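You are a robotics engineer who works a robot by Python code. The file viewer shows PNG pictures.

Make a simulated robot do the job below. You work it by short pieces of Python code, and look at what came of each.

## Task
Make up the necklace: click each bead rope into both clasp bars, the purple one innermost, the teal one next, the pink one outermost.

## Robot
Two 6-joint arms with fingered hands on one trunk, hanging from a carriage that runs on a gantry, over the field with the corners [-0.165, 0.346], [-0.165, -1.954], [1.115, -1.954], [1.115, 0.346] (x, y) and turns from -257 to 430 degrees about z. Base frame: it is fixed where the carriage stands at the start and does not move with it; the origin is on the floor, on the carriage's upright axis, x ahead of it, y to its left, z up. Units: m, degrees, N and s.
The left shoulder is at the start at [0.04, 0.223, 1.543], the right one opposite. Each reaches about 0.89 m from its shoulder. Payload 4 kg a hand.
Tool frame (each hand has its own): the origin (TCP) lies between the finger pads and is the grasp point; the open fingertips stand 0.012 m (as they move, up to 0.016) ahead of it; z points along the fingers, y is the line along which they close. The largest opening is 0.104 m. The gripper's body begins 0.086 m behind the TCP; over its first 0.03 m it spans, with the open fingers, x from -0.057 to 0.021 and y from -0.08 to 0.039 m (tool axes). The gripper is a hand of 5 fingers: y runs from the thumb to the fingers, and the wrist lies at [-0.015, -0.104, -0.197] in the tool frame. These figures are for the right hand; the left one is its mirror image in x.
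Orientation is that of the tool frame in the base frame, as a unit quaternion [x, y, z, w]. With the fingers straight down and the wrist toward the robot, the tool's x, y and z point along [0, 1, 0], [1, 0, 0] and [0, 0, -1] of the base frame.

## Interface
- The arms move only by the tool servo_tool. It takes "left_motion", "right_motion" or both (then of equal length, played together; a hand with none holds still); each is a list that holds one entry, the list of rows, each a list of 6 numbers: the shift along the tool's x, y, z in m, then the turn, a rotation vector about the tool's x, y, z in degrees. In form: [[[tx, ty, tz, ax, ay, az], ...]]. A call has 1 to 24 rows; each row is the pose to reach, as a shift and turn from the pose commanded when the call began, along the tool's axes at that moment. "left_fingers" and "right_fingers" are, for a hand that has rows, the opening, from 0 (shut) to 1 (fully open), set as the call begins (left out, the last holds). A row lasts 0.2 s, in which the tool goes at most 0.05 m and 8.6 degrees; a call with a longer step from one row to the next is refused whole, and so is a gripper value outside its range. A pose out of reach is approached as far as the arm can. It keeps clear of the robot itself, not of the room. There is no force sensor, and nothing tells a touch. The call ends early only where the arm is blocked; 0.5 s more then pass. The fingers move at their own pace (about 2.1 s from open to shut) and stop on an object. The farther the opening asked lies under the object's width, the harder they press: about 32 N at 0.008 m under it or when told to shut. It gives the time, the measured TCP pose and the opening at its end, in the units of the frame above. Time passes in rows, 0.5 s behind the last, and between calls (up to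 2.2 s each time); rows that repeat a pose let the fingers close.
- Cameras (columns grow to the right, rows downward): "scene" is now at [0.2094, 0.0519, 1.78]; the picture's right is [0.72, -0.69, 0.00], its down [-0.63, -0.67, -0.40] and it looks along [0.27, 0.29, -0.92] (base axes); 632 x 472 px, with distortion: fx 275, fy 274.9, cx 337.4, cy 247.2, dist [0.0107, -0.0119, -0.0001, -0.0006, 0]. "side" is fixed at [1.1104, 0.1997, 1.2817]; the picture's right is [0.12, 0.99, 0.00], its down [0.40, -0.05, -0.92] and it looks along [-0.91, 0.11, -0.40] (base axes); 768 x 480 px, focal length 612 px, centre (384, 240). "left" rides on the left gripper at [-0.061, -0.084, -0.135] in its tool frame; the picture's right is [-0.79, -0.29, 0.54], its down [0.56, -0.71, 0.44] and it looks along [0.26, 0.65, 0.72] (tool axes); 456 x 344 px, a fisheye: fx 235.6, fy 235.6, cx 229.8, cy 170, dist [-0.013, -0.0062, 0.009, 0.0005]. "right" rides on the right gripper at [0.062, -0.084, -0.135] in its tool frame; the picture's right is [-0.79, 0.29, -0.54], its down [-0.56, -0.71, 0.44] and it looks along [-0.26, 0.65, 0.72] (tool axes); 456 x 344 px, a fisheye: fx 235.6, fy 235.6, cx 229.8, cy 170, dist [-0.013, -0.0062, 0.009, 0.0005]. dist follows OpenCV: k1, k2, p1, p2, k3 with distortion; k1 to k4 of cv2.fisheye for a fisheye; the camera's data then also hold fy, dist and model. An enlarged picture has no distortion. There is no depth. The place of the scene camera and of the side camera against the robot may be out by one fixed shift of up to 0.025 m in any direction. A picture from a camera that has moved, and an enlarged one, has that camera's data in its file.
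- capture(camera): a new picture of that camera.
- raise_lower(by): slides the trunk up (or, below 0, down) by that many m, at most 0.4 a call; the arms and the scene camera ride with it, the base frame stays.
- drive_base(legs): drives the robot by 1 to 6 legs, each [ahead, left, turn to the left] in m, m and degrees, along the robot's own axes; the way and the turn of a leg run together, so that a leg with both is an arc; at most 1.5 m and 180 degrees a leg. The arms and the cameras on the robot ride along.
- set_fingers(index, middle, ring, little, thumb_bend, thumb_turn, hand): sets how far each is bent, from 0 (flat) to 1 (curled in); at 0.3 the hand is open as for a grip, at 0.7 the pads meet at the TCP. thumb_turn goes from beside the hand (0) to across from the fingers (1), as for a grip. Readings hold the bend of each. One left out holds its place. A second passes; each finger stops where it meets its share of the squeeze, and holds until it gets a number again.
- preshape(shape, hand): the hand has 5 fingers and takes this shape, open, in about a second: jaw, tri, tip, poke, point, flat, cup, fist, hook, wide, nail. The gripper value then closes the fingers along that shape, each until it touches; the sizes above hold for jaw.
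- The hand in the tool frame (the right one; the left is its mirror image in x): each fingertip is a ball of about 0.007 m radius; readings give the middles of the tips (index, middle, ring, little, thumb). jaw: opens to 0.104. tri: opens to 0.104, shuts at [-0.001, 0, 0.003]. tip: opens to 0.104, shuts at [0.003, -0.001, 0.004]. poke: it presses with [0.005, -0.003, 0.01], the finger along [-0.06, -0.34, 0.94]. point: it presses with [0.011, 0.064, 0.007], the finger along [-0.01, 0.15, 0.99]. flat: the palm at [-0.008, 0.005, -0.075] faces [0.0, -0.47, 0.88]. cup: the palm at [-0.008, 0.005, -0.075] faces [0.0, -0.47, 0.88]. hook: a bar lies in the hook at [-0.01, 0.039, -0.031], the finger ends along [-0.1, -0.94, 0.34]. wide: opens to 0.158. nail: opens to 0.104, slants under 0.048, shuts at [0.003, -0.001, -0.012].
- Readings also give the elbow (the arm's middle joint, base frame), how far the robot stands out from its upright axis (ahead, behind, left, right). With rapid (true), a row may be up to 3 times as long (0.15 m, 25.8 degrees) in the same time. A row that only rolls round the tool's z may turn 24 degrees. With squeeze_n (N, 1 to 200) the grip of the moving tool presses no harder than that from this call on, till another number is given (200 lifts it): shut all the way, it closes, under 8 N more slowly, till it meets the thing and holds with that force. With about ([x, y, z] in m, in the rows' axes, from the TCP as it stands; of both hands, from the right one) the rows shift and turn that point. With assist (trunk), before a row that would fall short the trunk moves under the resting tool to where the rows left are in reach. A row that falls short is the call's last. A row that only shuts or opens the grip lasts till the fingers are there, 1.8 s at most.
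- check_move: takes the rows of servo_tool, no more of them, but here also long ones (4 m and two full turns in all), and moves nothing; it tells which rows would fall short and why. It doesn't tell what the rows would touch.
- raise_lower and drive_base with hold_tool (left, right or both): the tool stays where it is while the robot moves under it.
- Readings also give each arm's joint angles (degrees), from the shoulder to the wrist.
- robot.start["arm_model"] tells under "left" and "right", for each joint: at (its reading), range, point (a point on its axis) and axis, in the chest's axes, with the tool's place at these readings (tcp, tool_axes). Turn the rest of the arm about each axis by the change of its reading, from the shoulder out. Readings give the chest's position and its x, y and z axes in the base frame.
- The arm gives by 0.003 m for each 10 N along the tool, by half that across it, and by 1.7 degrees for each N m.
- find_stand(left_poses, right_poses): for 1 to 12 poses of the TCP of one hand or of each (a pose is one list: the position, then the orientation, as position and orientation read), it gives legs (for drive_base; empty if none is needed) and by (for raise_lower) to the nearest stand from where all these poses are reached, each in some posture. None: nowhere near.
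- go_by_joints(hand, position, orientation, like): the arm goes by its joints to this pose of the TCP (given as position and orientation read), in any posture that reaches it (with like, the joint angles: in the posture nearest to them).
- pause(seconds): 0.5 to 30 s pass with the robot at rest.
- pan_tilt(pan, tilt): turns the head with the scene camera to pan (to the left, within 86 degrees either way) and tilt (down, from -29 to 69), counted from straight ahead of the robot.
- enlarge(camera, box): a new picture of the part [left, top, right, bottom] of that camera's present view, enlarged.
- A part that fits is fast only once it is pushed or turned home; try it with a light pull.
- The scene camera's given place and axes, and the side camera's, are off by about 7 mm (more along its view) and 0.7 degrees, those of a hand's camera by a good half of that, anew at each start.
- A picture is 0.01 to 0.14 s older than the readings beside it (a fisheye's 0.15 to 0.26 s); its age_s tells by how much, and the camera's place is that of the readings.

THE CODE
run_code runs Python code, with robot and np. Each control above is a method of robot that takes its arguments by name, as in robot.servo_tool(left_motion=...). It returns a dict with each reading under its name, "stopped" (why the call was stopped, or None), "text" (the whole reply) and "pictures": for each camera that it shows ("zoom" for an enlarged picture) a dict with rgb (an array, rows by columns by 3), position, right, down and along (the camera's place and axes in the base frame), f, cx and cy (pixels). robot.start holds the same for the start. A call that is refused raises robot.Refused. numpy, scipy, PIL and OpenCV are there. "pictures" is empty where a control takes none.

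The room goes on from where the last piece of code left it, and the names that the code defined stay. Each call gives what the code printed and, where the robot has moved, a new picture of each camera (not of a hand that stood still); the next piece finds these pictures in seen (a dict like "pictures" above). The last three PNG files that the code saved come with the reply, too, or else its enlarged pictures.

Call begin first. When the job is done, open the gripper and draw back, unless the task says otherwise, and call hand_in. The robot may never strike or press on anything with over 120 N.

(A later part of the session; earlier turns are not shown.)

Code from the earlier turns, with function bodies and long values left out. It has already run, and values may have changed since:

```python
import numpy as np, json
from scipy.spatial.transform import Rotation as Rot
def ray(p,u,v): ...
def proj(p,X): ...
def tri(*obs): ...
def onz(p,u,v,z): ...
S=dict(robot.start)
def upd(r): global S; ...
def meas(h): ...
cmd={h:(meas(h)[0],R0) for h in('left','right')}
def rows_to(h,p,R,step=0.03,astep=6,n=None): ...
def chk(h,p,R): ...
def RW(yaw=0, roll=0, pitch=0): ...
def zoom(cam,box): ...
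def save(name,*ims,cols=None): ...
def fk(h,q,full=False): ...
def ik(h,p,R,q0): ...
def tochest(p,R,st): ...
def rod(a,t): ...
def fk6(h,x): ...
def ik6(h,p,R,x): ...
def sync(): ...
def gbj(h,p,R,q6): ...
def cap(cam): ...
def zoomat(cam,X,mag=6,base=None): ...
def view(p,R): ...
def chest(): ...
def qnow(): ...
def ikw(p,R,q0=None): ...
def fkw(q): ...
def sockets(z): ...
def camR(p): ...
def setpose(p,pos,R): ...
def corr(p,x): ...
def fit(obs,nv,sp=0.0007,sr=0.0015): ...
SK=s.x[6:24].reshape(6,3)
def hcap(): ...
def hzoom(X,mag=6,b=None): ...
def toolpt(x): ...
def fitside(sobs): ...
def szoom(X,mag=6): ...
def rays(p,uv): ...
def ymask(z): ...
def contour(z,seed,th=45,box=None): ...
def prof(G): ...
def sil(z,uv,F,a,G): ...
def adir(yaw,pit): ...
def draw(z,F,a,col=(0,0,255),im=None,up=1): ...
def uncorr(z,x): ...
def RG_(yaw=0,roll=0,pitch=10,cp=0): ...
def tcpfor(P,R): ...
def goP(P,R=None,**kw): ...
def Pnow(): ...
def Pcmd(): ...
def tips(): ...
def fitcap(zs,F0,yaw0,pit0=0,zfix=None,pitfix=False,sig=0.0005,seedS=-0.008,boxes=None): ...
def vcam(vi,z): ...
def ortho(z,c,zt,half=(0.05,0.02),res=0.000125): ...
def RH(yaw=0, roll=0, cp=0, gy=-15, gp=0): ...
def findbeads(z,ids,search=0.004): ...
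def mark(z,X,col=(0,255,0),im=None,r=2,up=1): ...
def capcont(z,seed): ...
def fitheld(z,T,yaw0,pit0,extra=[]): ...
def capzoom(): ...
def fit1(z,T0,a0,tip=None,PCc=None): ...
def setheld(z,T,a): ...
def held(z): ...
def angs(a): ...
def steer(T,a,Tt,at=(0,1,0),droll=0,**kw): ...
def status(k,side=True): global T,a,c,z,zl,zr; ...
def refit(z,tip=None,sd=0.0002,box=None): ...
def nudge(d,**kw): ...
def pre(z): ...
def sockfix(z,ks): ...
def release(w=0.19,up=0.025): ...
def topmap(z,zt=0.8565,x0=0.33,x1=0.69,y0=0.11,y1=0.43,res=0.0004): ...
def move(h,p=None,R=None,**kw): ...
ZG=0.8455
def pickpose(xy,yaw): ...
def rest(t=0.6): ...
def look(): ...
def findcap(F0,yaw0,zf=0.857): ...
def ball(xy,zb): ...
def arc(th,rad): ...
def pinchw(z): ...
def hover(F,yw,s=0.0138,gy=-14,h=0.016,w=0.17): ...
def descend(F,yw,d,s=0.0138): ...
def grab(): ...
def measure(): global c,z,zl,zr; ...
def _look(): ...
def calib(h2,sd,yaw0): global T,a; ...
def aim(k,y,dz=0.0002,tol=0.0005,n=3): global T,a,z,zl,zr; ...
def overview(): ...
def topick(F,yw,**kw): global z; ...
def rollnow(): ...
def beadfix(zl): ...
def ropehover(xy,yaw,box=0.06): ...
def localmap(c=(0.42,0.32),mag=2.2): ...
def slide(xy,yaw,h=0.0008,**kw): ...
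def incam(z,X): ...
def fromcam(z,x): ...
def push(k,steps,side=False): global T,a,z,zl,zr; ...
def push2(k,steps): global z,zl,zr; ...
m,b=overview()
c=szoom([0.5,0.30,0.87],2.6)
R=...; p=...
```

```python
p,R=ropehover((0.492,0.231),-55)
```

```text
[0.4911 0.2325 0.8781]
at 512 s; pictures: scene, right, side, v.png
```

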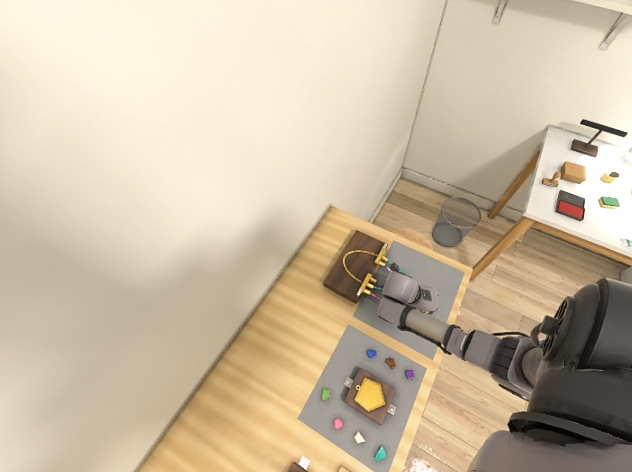

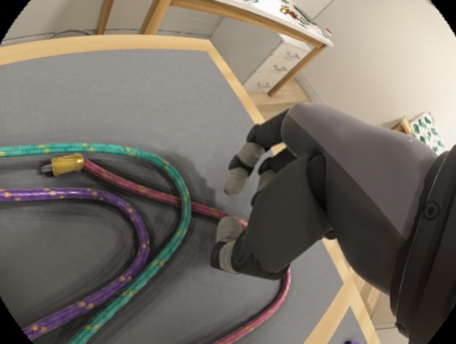

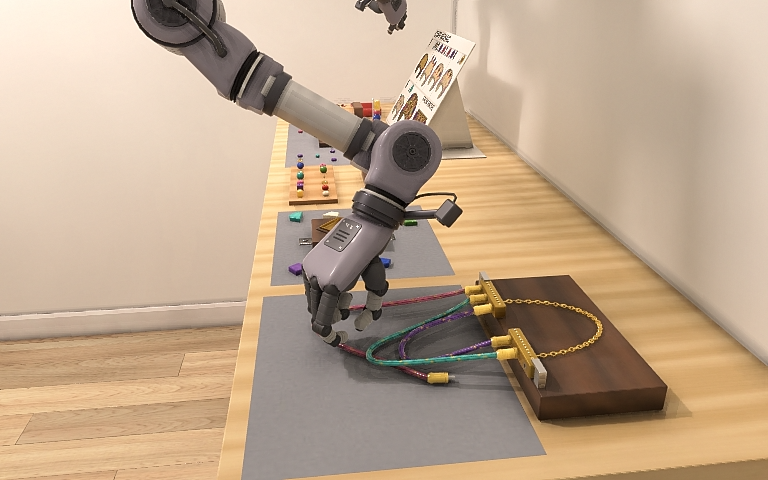

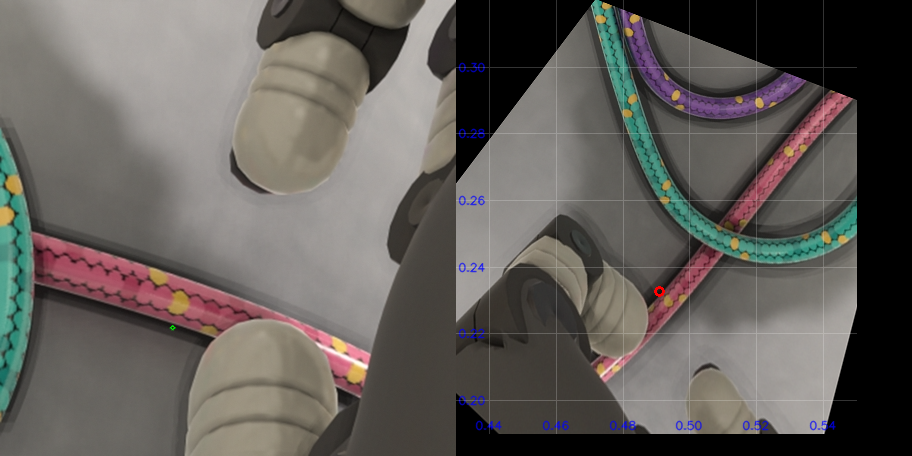

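```python
p=cmd['right'][0]+[0.005,0.0005,0];move('right',p,quiet=True)
p[2]=ZG;move('right',p,step=0.005);rest()
z1=pre(capzoom())
move('right',fingers=0,hold=6,squeeze_n=4);print(S['right_fingertips'][0],S['right_fingertips'][4])
move('right',cmd['right'][0]+[0,0,0.002],step=0.002);rest()
z=pre(capzoom());print(pinchw(z));save('v',z1,z,szoom([0.5,0.25,0.86],4))
```

```text
right at [0.4944 0.2275 0.847 ] err mm [-0.5 -0.1  1.5] rot err [ 0.22  0.07 -0.31] w 0.018
right at [0.4944 0.2275 0.847 ] err mm [-0.5 -0.1  1.5] rot err [ 0.22  0.07 -0.31] w 0.0
[0.0066, 0.004, -0.011] [0.0011, -0.0107, -0.0131]
right at [0.4951 0.2274 0.8487] err mm [ 0.2 -0.2  1.2] rot err [ 0.22  0.07 -0.31] w 0.0
[0.4971 0.2323 0.8595]
at 518 s; pictures: scene, right, side
```

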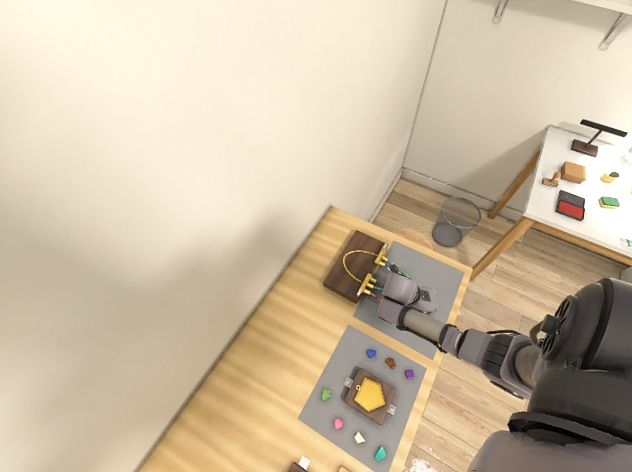

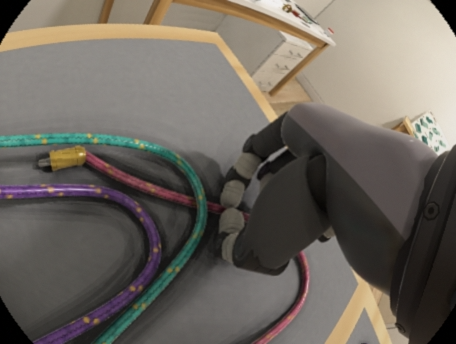

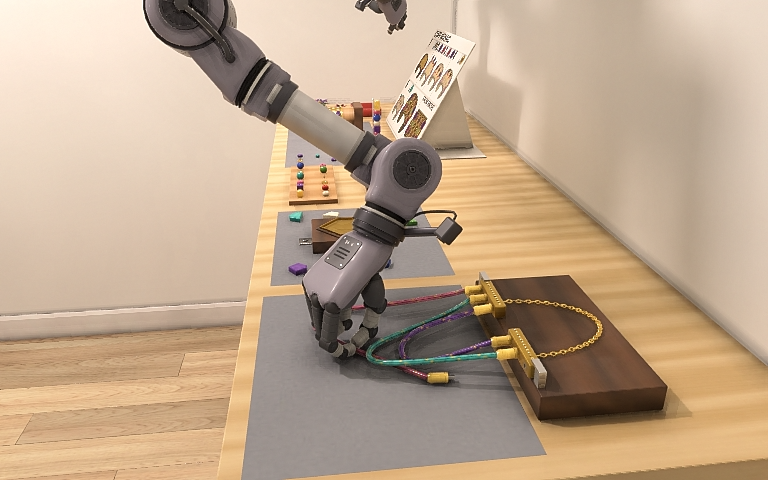

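View /workdir/runs/start0/v.png

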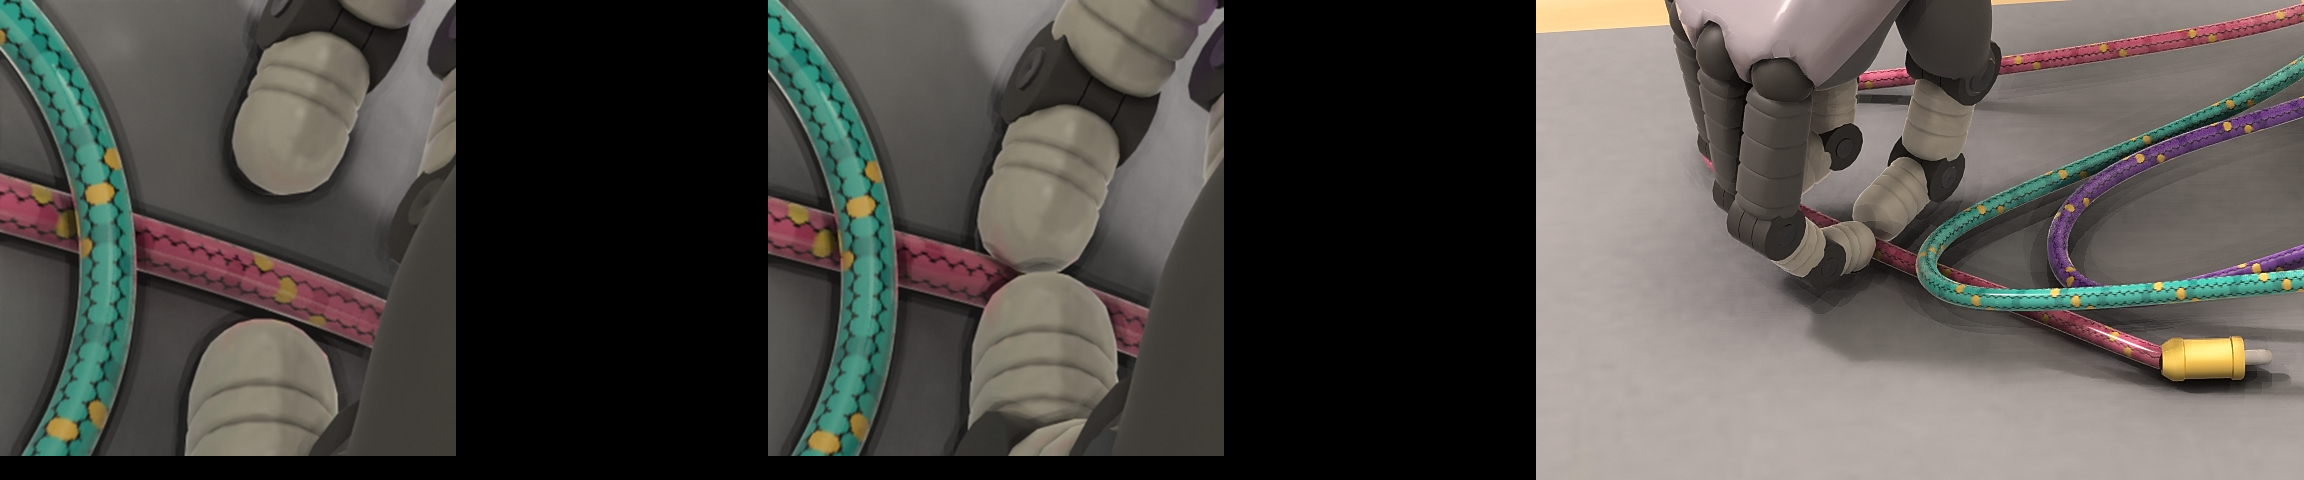

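```python
slide((0.512,0.217),-55,h=0.0,step=0.003);rest()
z=pre(capzoom());print(pinchw(z));save('v',z,szoom([0.52,0.25,0.86],3))
```

```text
right at [0.5096 0.2124 0.8465] err mm [-0.3 -0.7  1. ] rot err [ 0.22  0.07 -0.31] w 0.0
[0.5112 0.2177 0.8567]
at 520 s; pictures: scene, right, side, v.png
```

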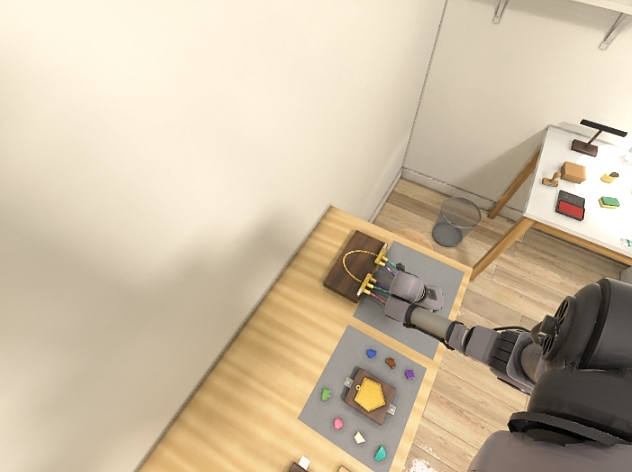

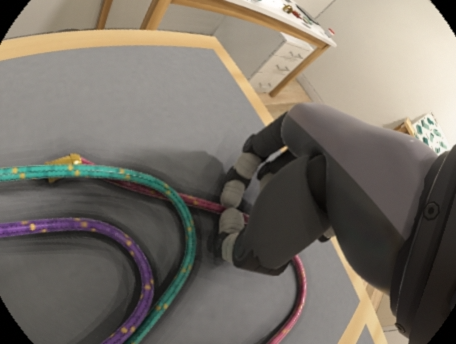

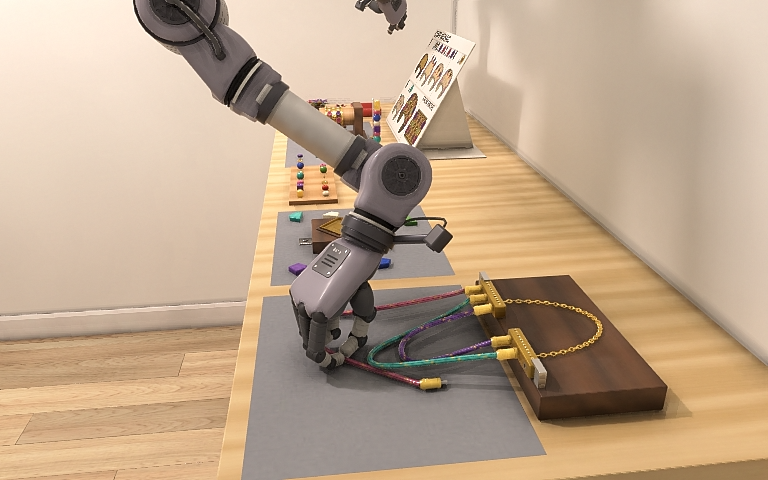

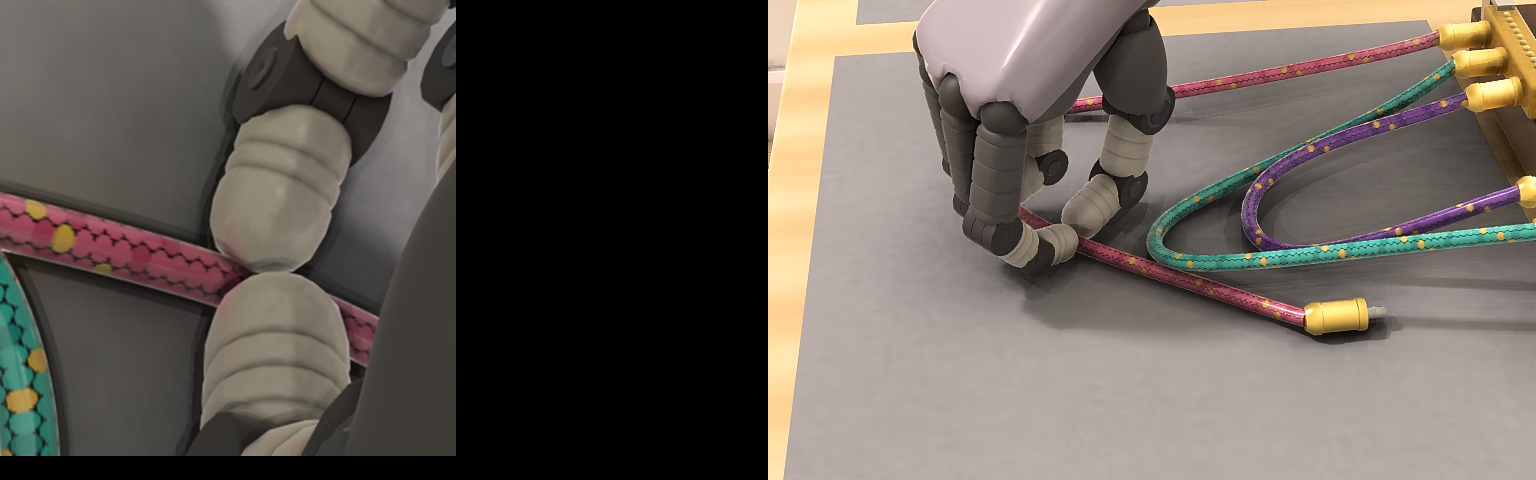

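```python
def lmap(x0=0.44,x1=0.68,y0=0.17,y1=0.41):
    zz=pre(hzoom([0.58,0.29,0.857],2.0))
    return topmap(zz,zt=0.856,x0=x0,x1=x1,y0=y0,y1=y1,res=0.0004)
slide((0.533,0.208),-55,h=0.0,step=0.003)
slide((0.562,0.222),-52,h=0.0,step=0.003);rest()
save('v',lmap(),szoom([0.55,0.27,0.86],2.6))
```

```text
right at [0.5309 0.2043 0.8455] err mm [0.  0.2 0. ] rot err [ 0.22  0.07 -0.31] w 0.0
right at [0.5598 0.2187 0.8462] err mm [-0.3  0.7  0.7] rot err [ 0.22  0.07 -0.19] w 0.0
at 526 s; pictures: scene, right, side, v.png
```

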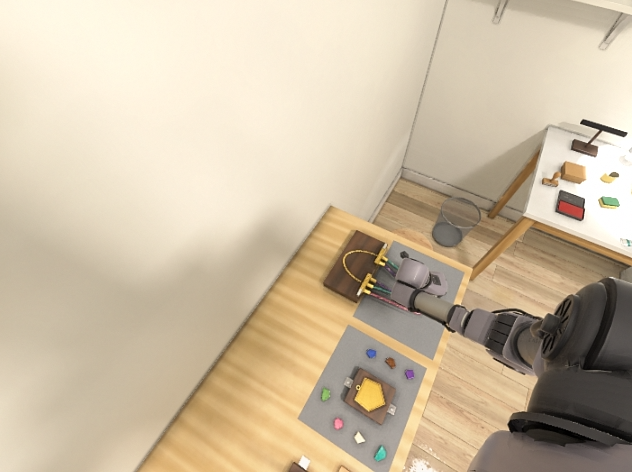

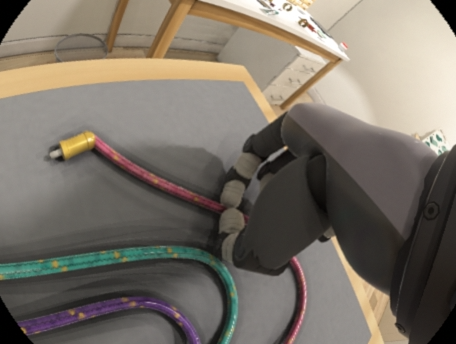

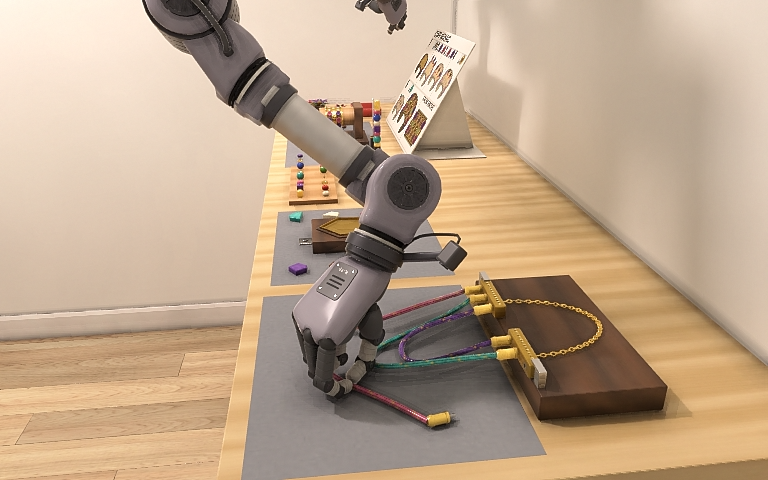

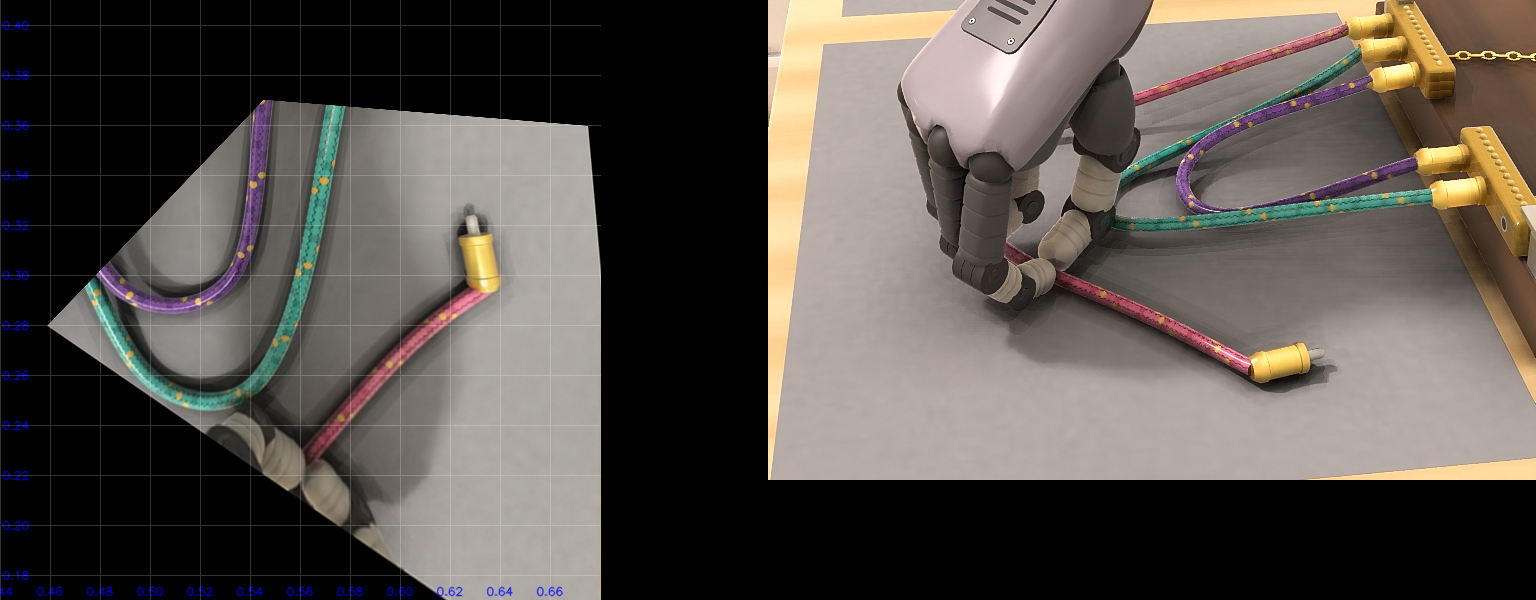

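```python
slide((0.534,0.216),-58,h=0.0,step=0.0015);rest()
save('v',lmap(),szoom([0.55,0.27,0.86],2.6))
```

```text
right at [0.5317 0.2121 0.8462] err mm [ 0.  -0.1  0.7] rot err [ 0.31 -0.27 -0.2 ] w 0.0
at 531 s; pictures: scene, right, side, v.png
```

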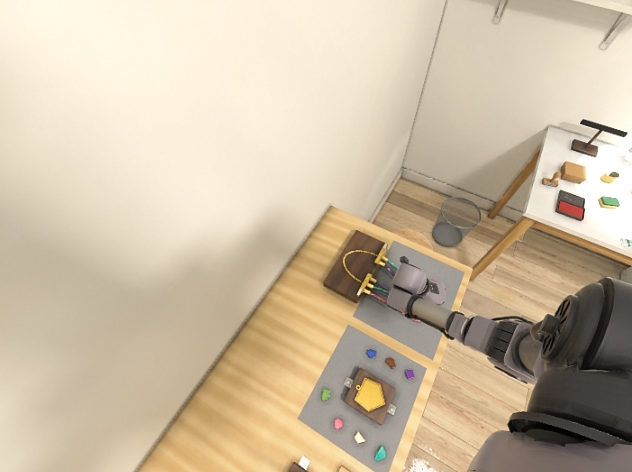

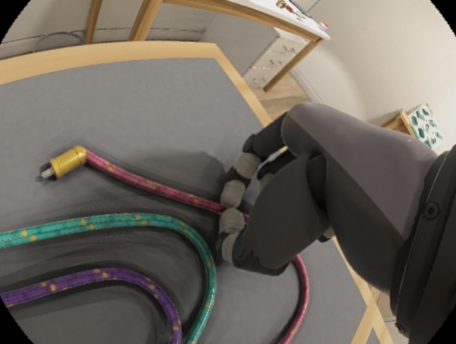

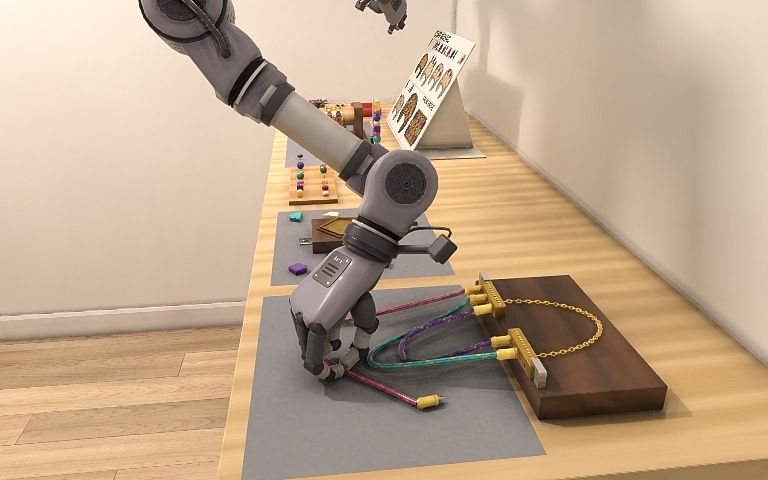

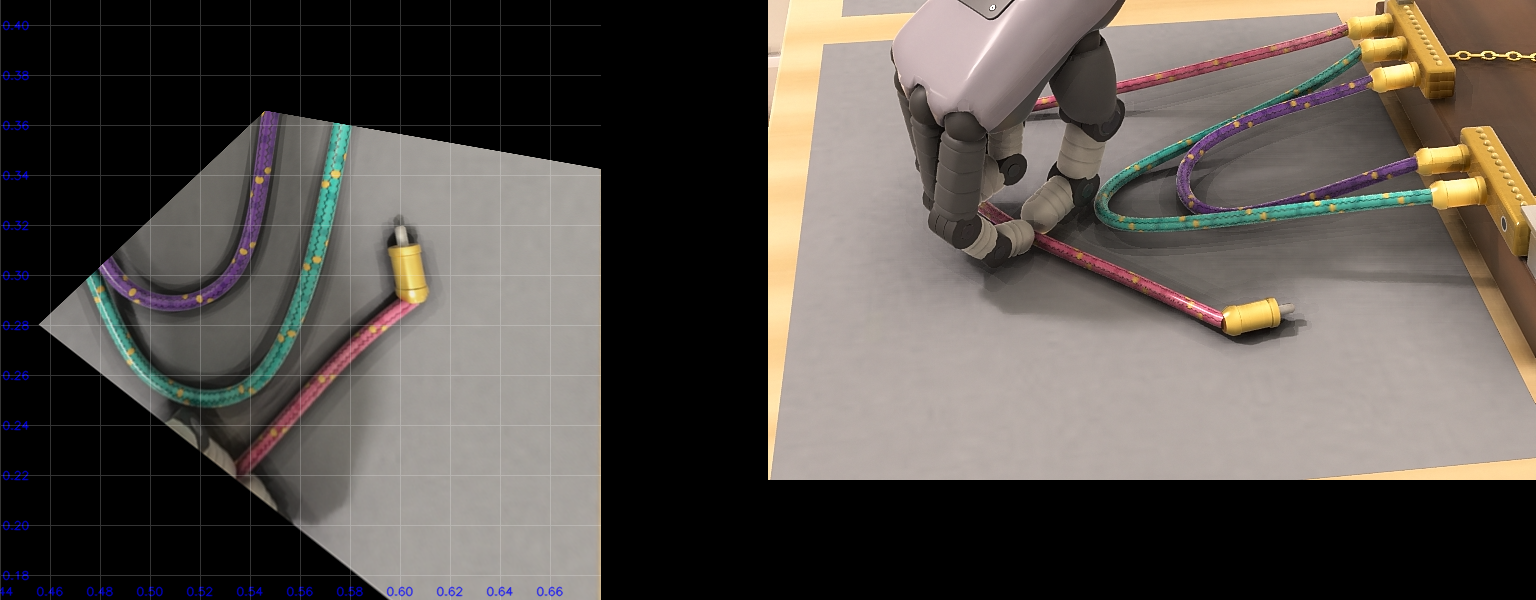

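```python
ims=[]
for w in (0.05,0.10,0.17):
    move('right',fingers=w,hold=3,quiet=True);rest();ims.append(pre(capzoom()))
save('w',*ims);save('v',lmap(),szoom([0.55,0.27,0.86],2.6))
```

```text
at 536 s; pictures: scene, right, side, w.png, v.png
```

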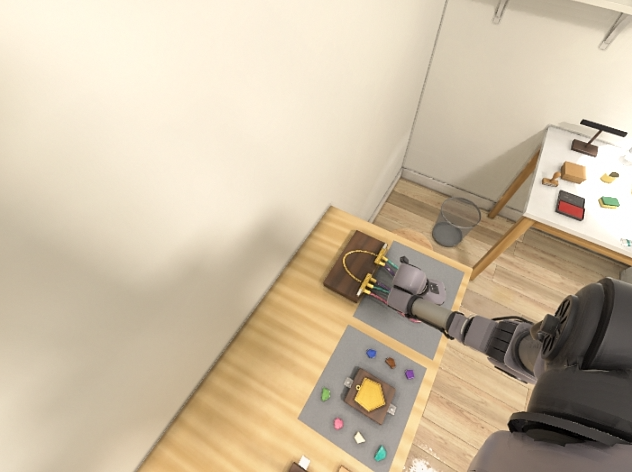

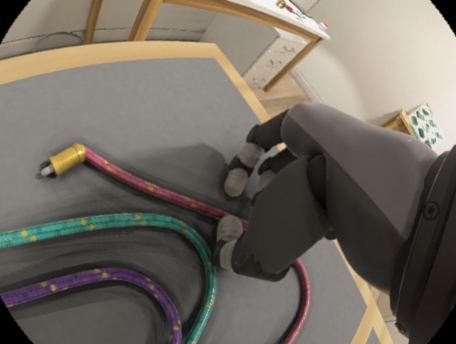

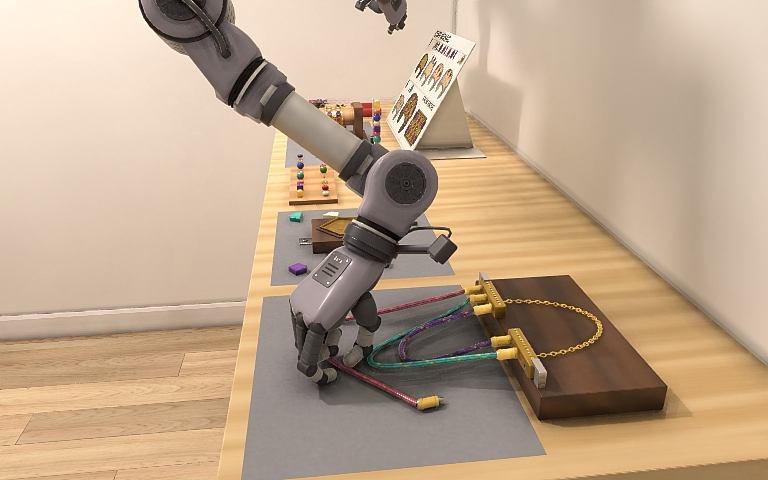

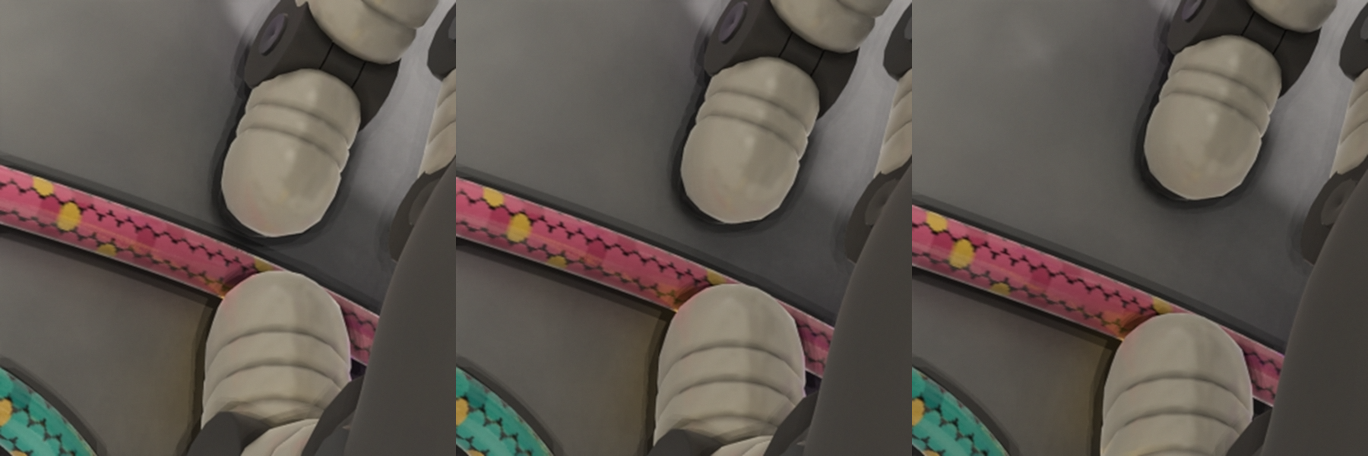

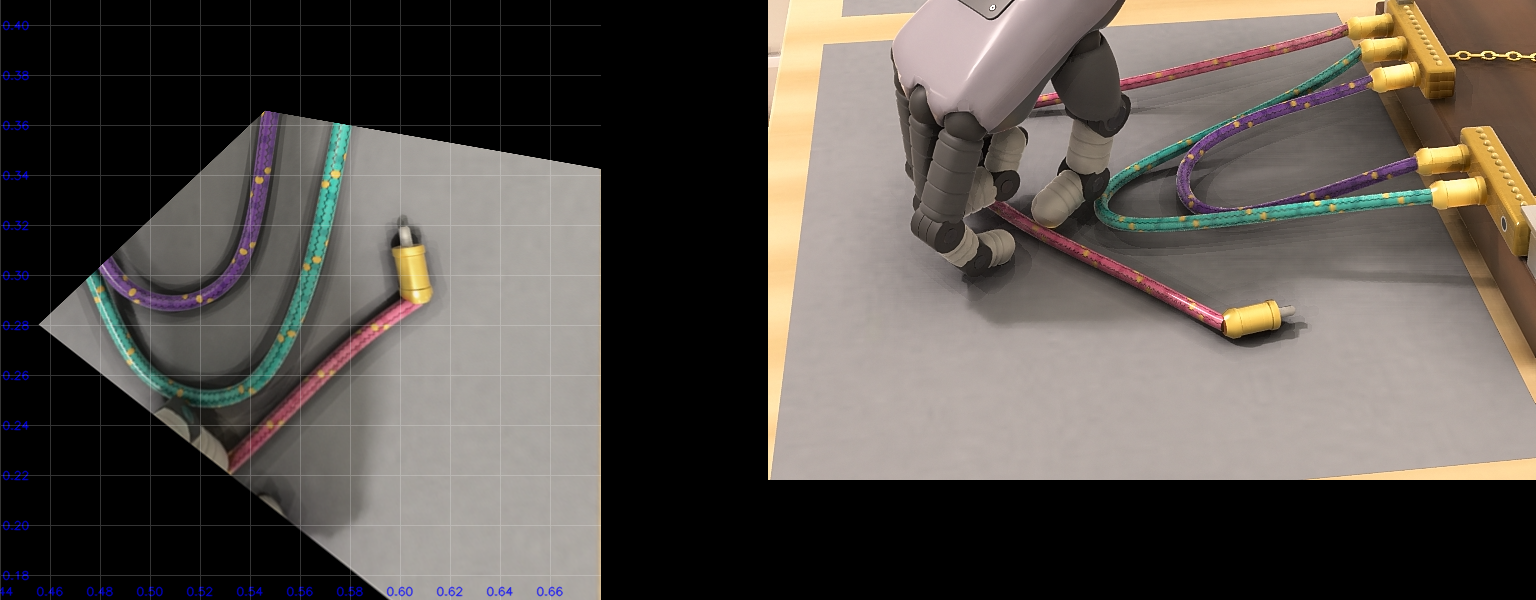

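```python
slide((0.523,0.221),-58,h=0.001,step=0.001);rest()
i1=pre(capzoom());m1=lmap()
save('v',m1,i1)
```

```text
right at [0.5217 0.2184 0.847 ] err mm [1.  1.2 0.5] rot err [ 0.25 -0.05 -0.2 ] w 0.0152
at 540 s; pictures: scene, right, side, v.png
```

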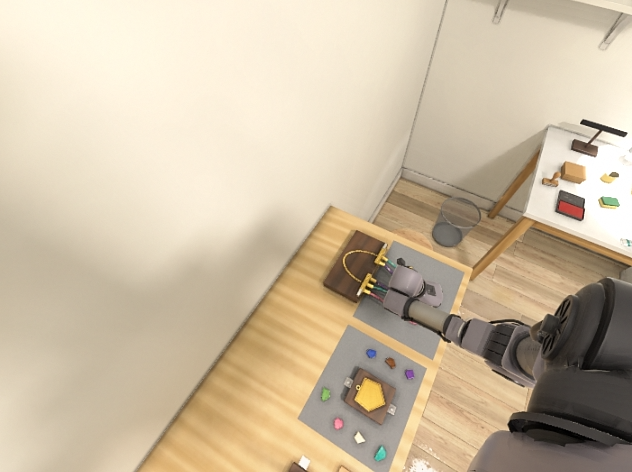

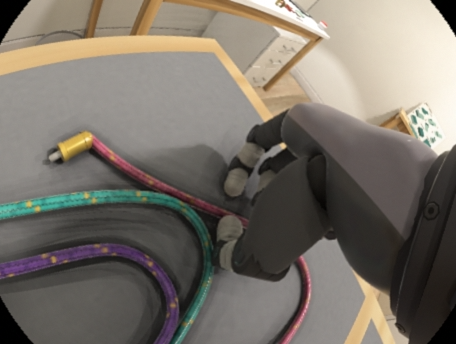

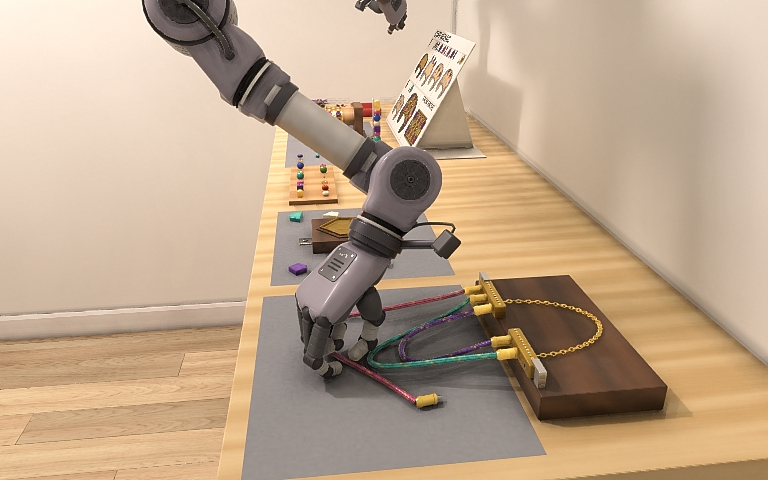

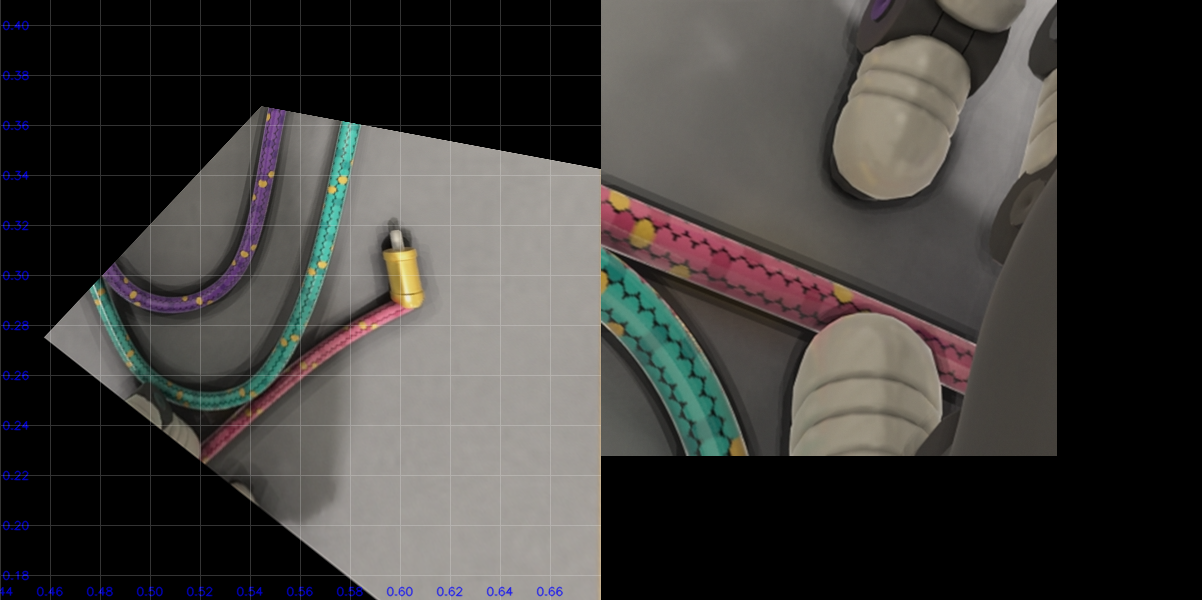

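```python
slide((0.520,0.223),-58,h=0.002,step=0.001)
move('right',cmd['right'][0]+[0,0,0.012],step=0.0015);move('right',cmd['right'][0]+[0,0,0.03],step=0.008);rest(1.0)
save('v',lmap(),szoom([0.55,0.27,0.86],2.6))
```

```text
right at [0.5175 0.2205 0.8474] err mm [-0.2  1.3 -0.1] rot err [ 0.25 -0.05 -0.2 ] w 0.0152
right at [0.5176 0.219  0.86  ] err mm [-0.1 -0.2  0.5] rot err [ 0.25 -0.05 -0.2 ] w 0.0152
right at [0.5169 0.218  0.8913] err mm [-0.8 -1.2  1.8] rot err [ 0.25 -0.05 -0.2 ] w 0.0152
at 545 s; pictures: scene, right, side, v.png
```

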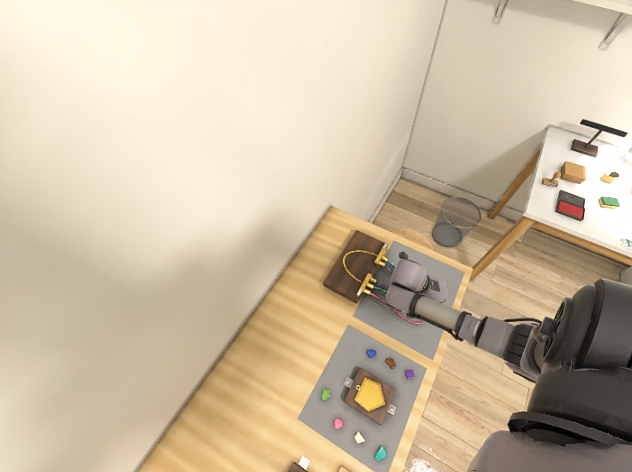

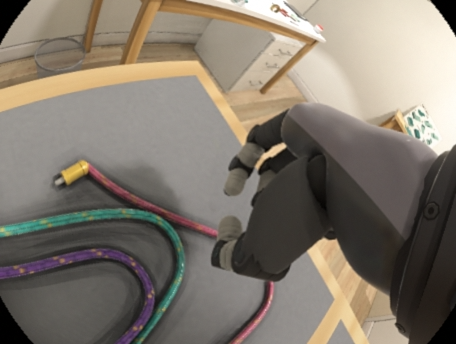

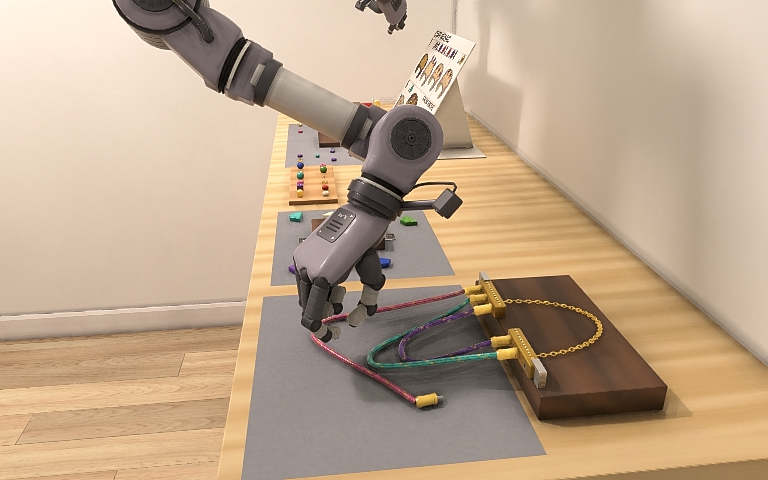

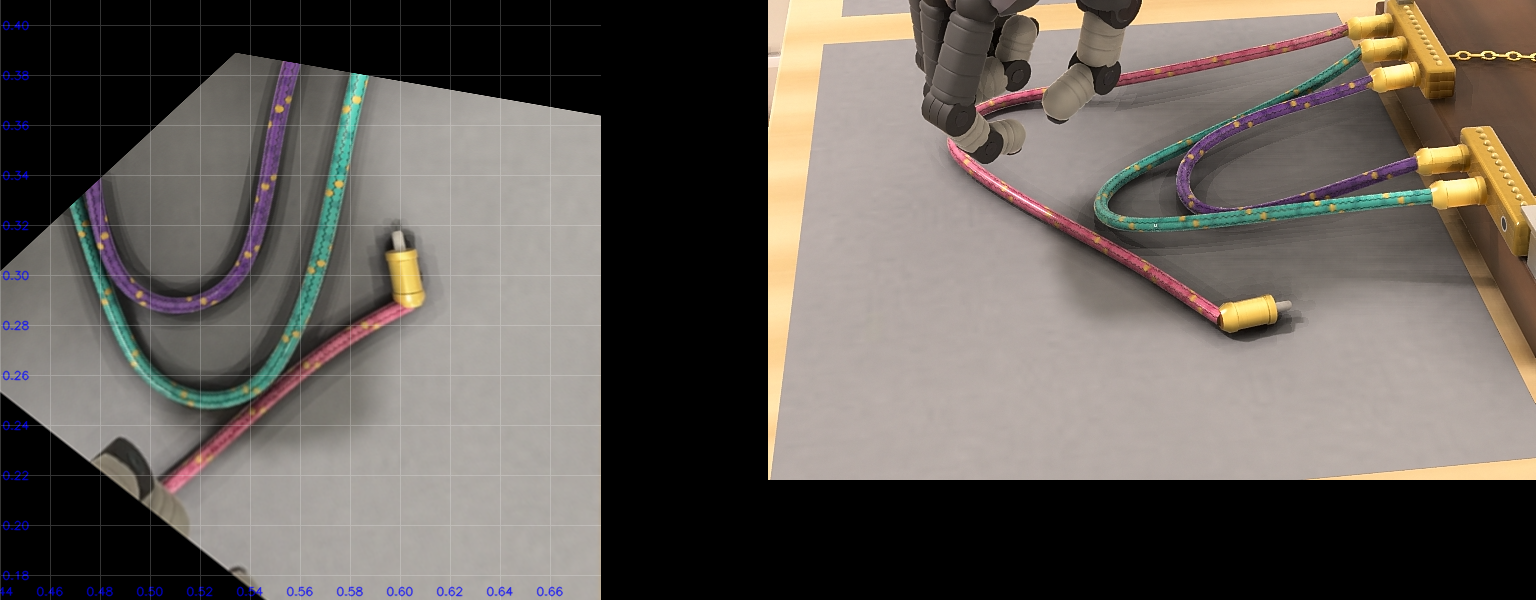

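```python
F,yw,z0,d=hover(np.array([0.600,0.310,0.857]),10,w=0.16)
save('v',mark(z0,pinchw(z0),im=draw(z0,F,adir(np.radians(yw),0))),szoom(F,4))
```

```text
cap [0.5961 0.3115 0.857 ] 13.5 inl 0.54
xy correction [ -0.8   0.7 -16. ] hand yaw vs cap -17.5
at 550 s; pictures: scene, right, side, v.png
```

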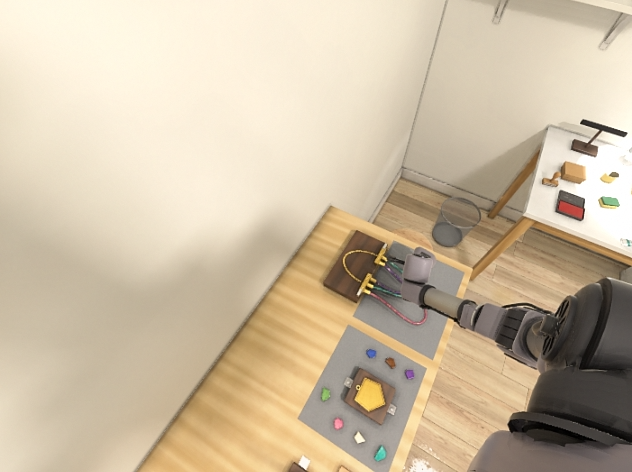

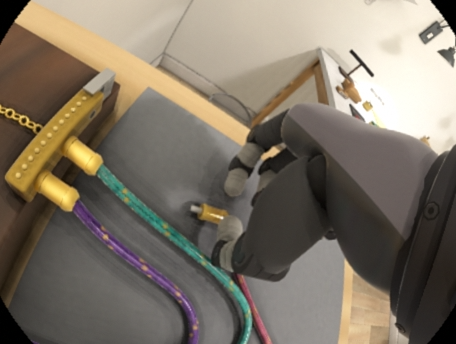

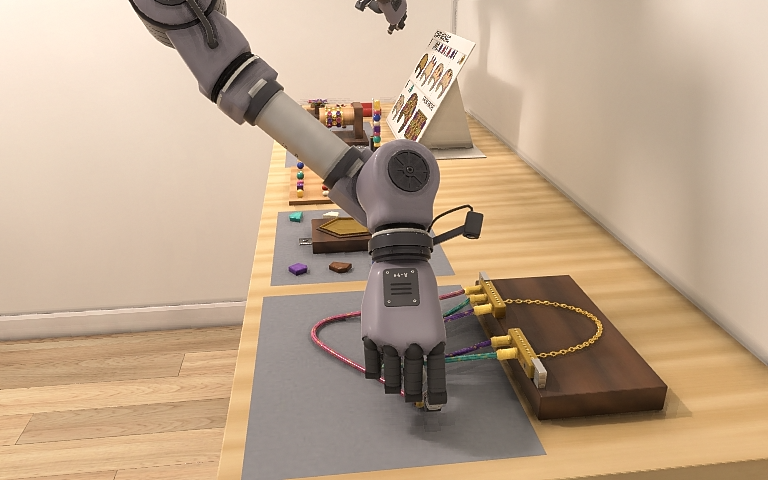

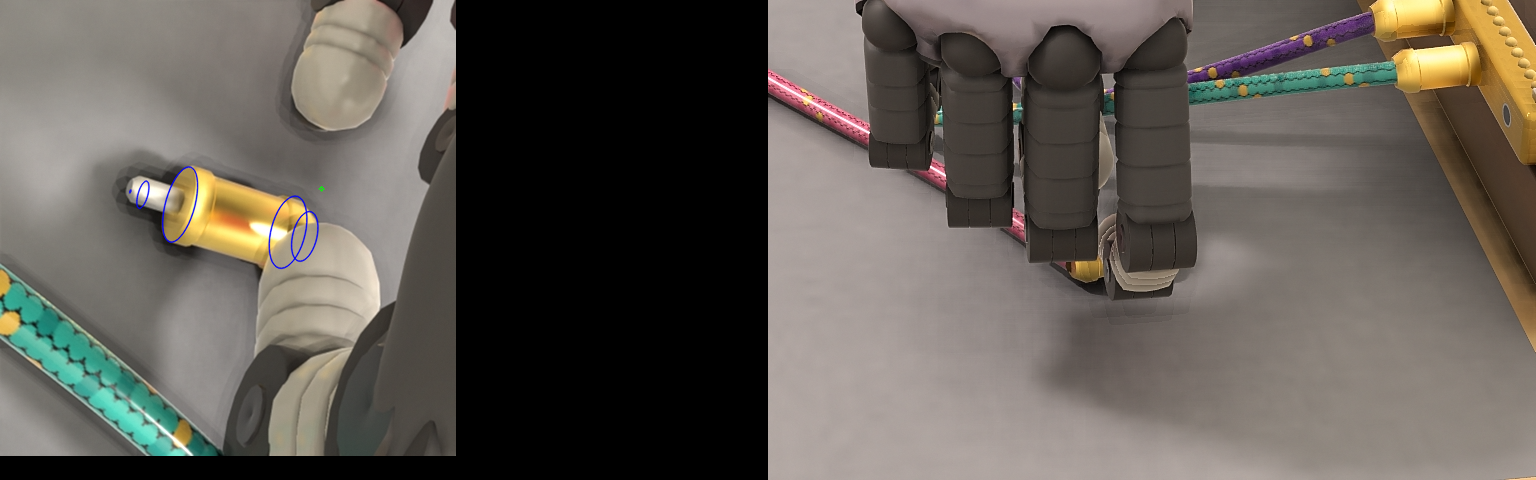

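```python
F,yw,z1,d=descend(F,yw,d)
print(meas('right')[0]-cmd['right'][0],pinchw(z1))
save('v',mark(z1,pinchw(z1),im=draw(z1,F,adir(np.radians(yw),0))),szoom(F,5))
```

```text
right at [0.6025 0.2925 0.8456] err mm [-0.8 -0.4  0.1] rot err [ 0.25  0.07 -0.13] w 0.0152
at the mat: cap yaw 11.8 off [-0.8 -0.6 -0.9] 0.71
[-0.0009 -0.0003  0.0003] [0.6003 0.2981 0.8579]
at 552 s; pictures: scene, right, side, v.png
```

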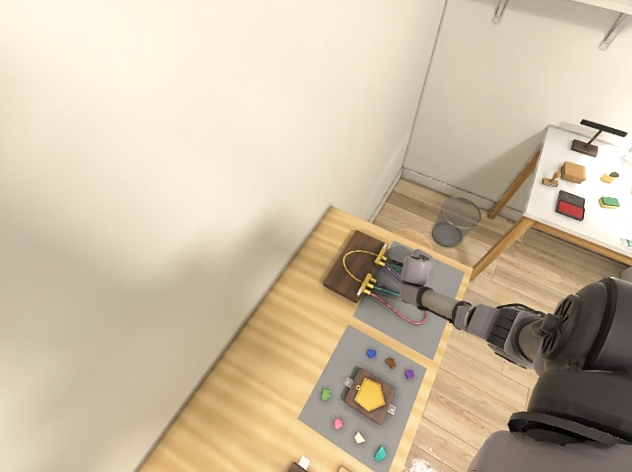

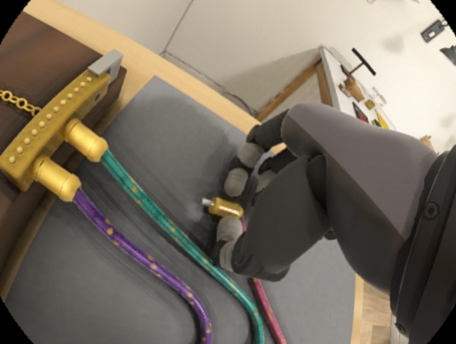

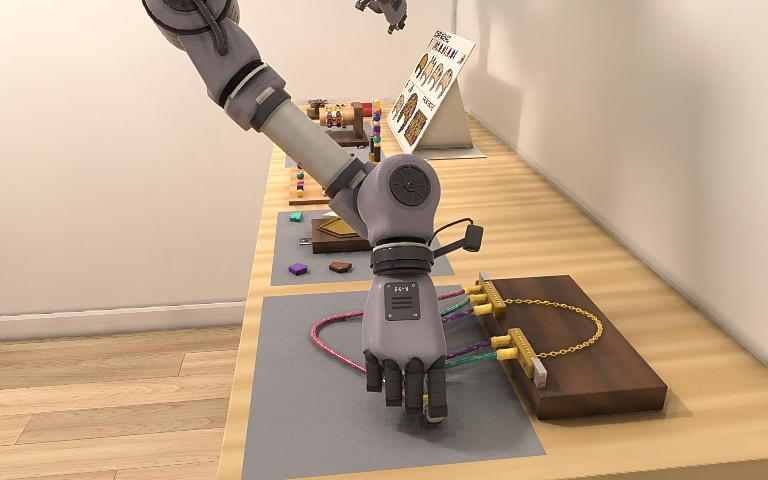

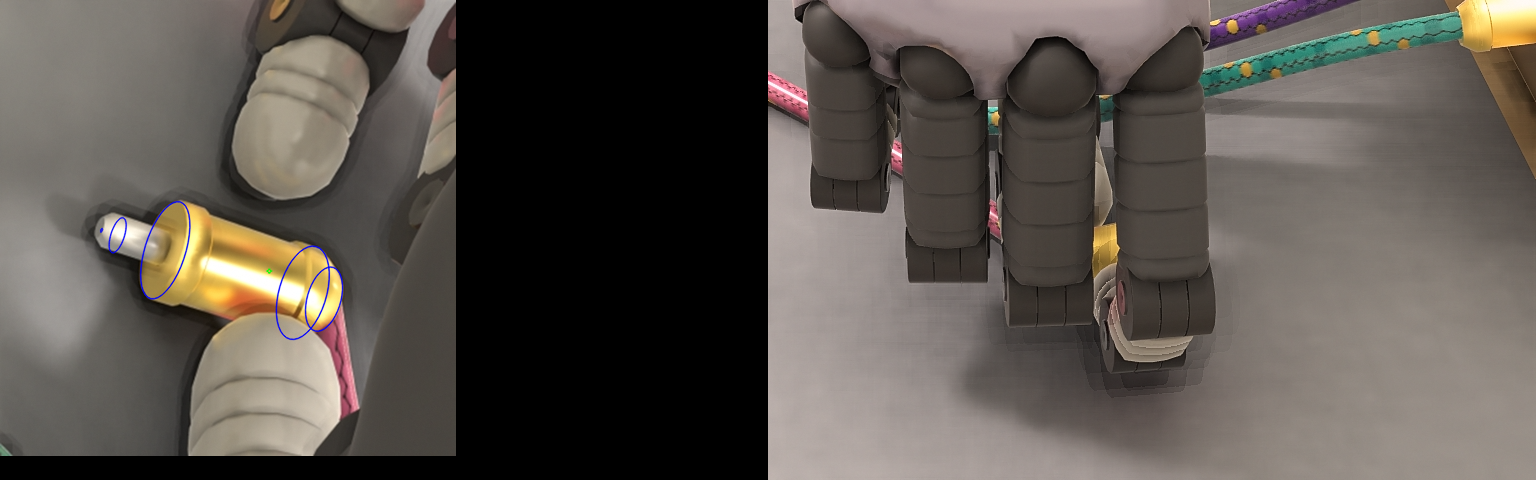

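```python
nudge([-0.4,0,-1.4]);rest();z=pre(capzoom());print(pinchw(z))
grab();rest()
z=pre(capzoom());c=szoom(F,4)
save('v',z,c)
```

```text
right at [0.6023 0.2935 0.8451] err mm [-0.6  0.6  1. ] rot err [ 0.32 -0.01 -0.13] w 0.0168
[0.6012 0.2982 0.8565]
right at [0.6022 0.2933 0.8446] err mm [-0.7  0.4  0.5] rot err [ 0.24 -0.09 -0.13] w 0.0079
[0.0063, 0.0092, -0.0119] [0.0004, -0.0119, -0.0138]
right at [0.6026 0.2926 0.8516] err mm [-0.3 -0.3 -0.5] rot err [ 0.24 -0.09 -0.13] w 0.0079
at 557 s; pictures: scene, right, side, v.png
```

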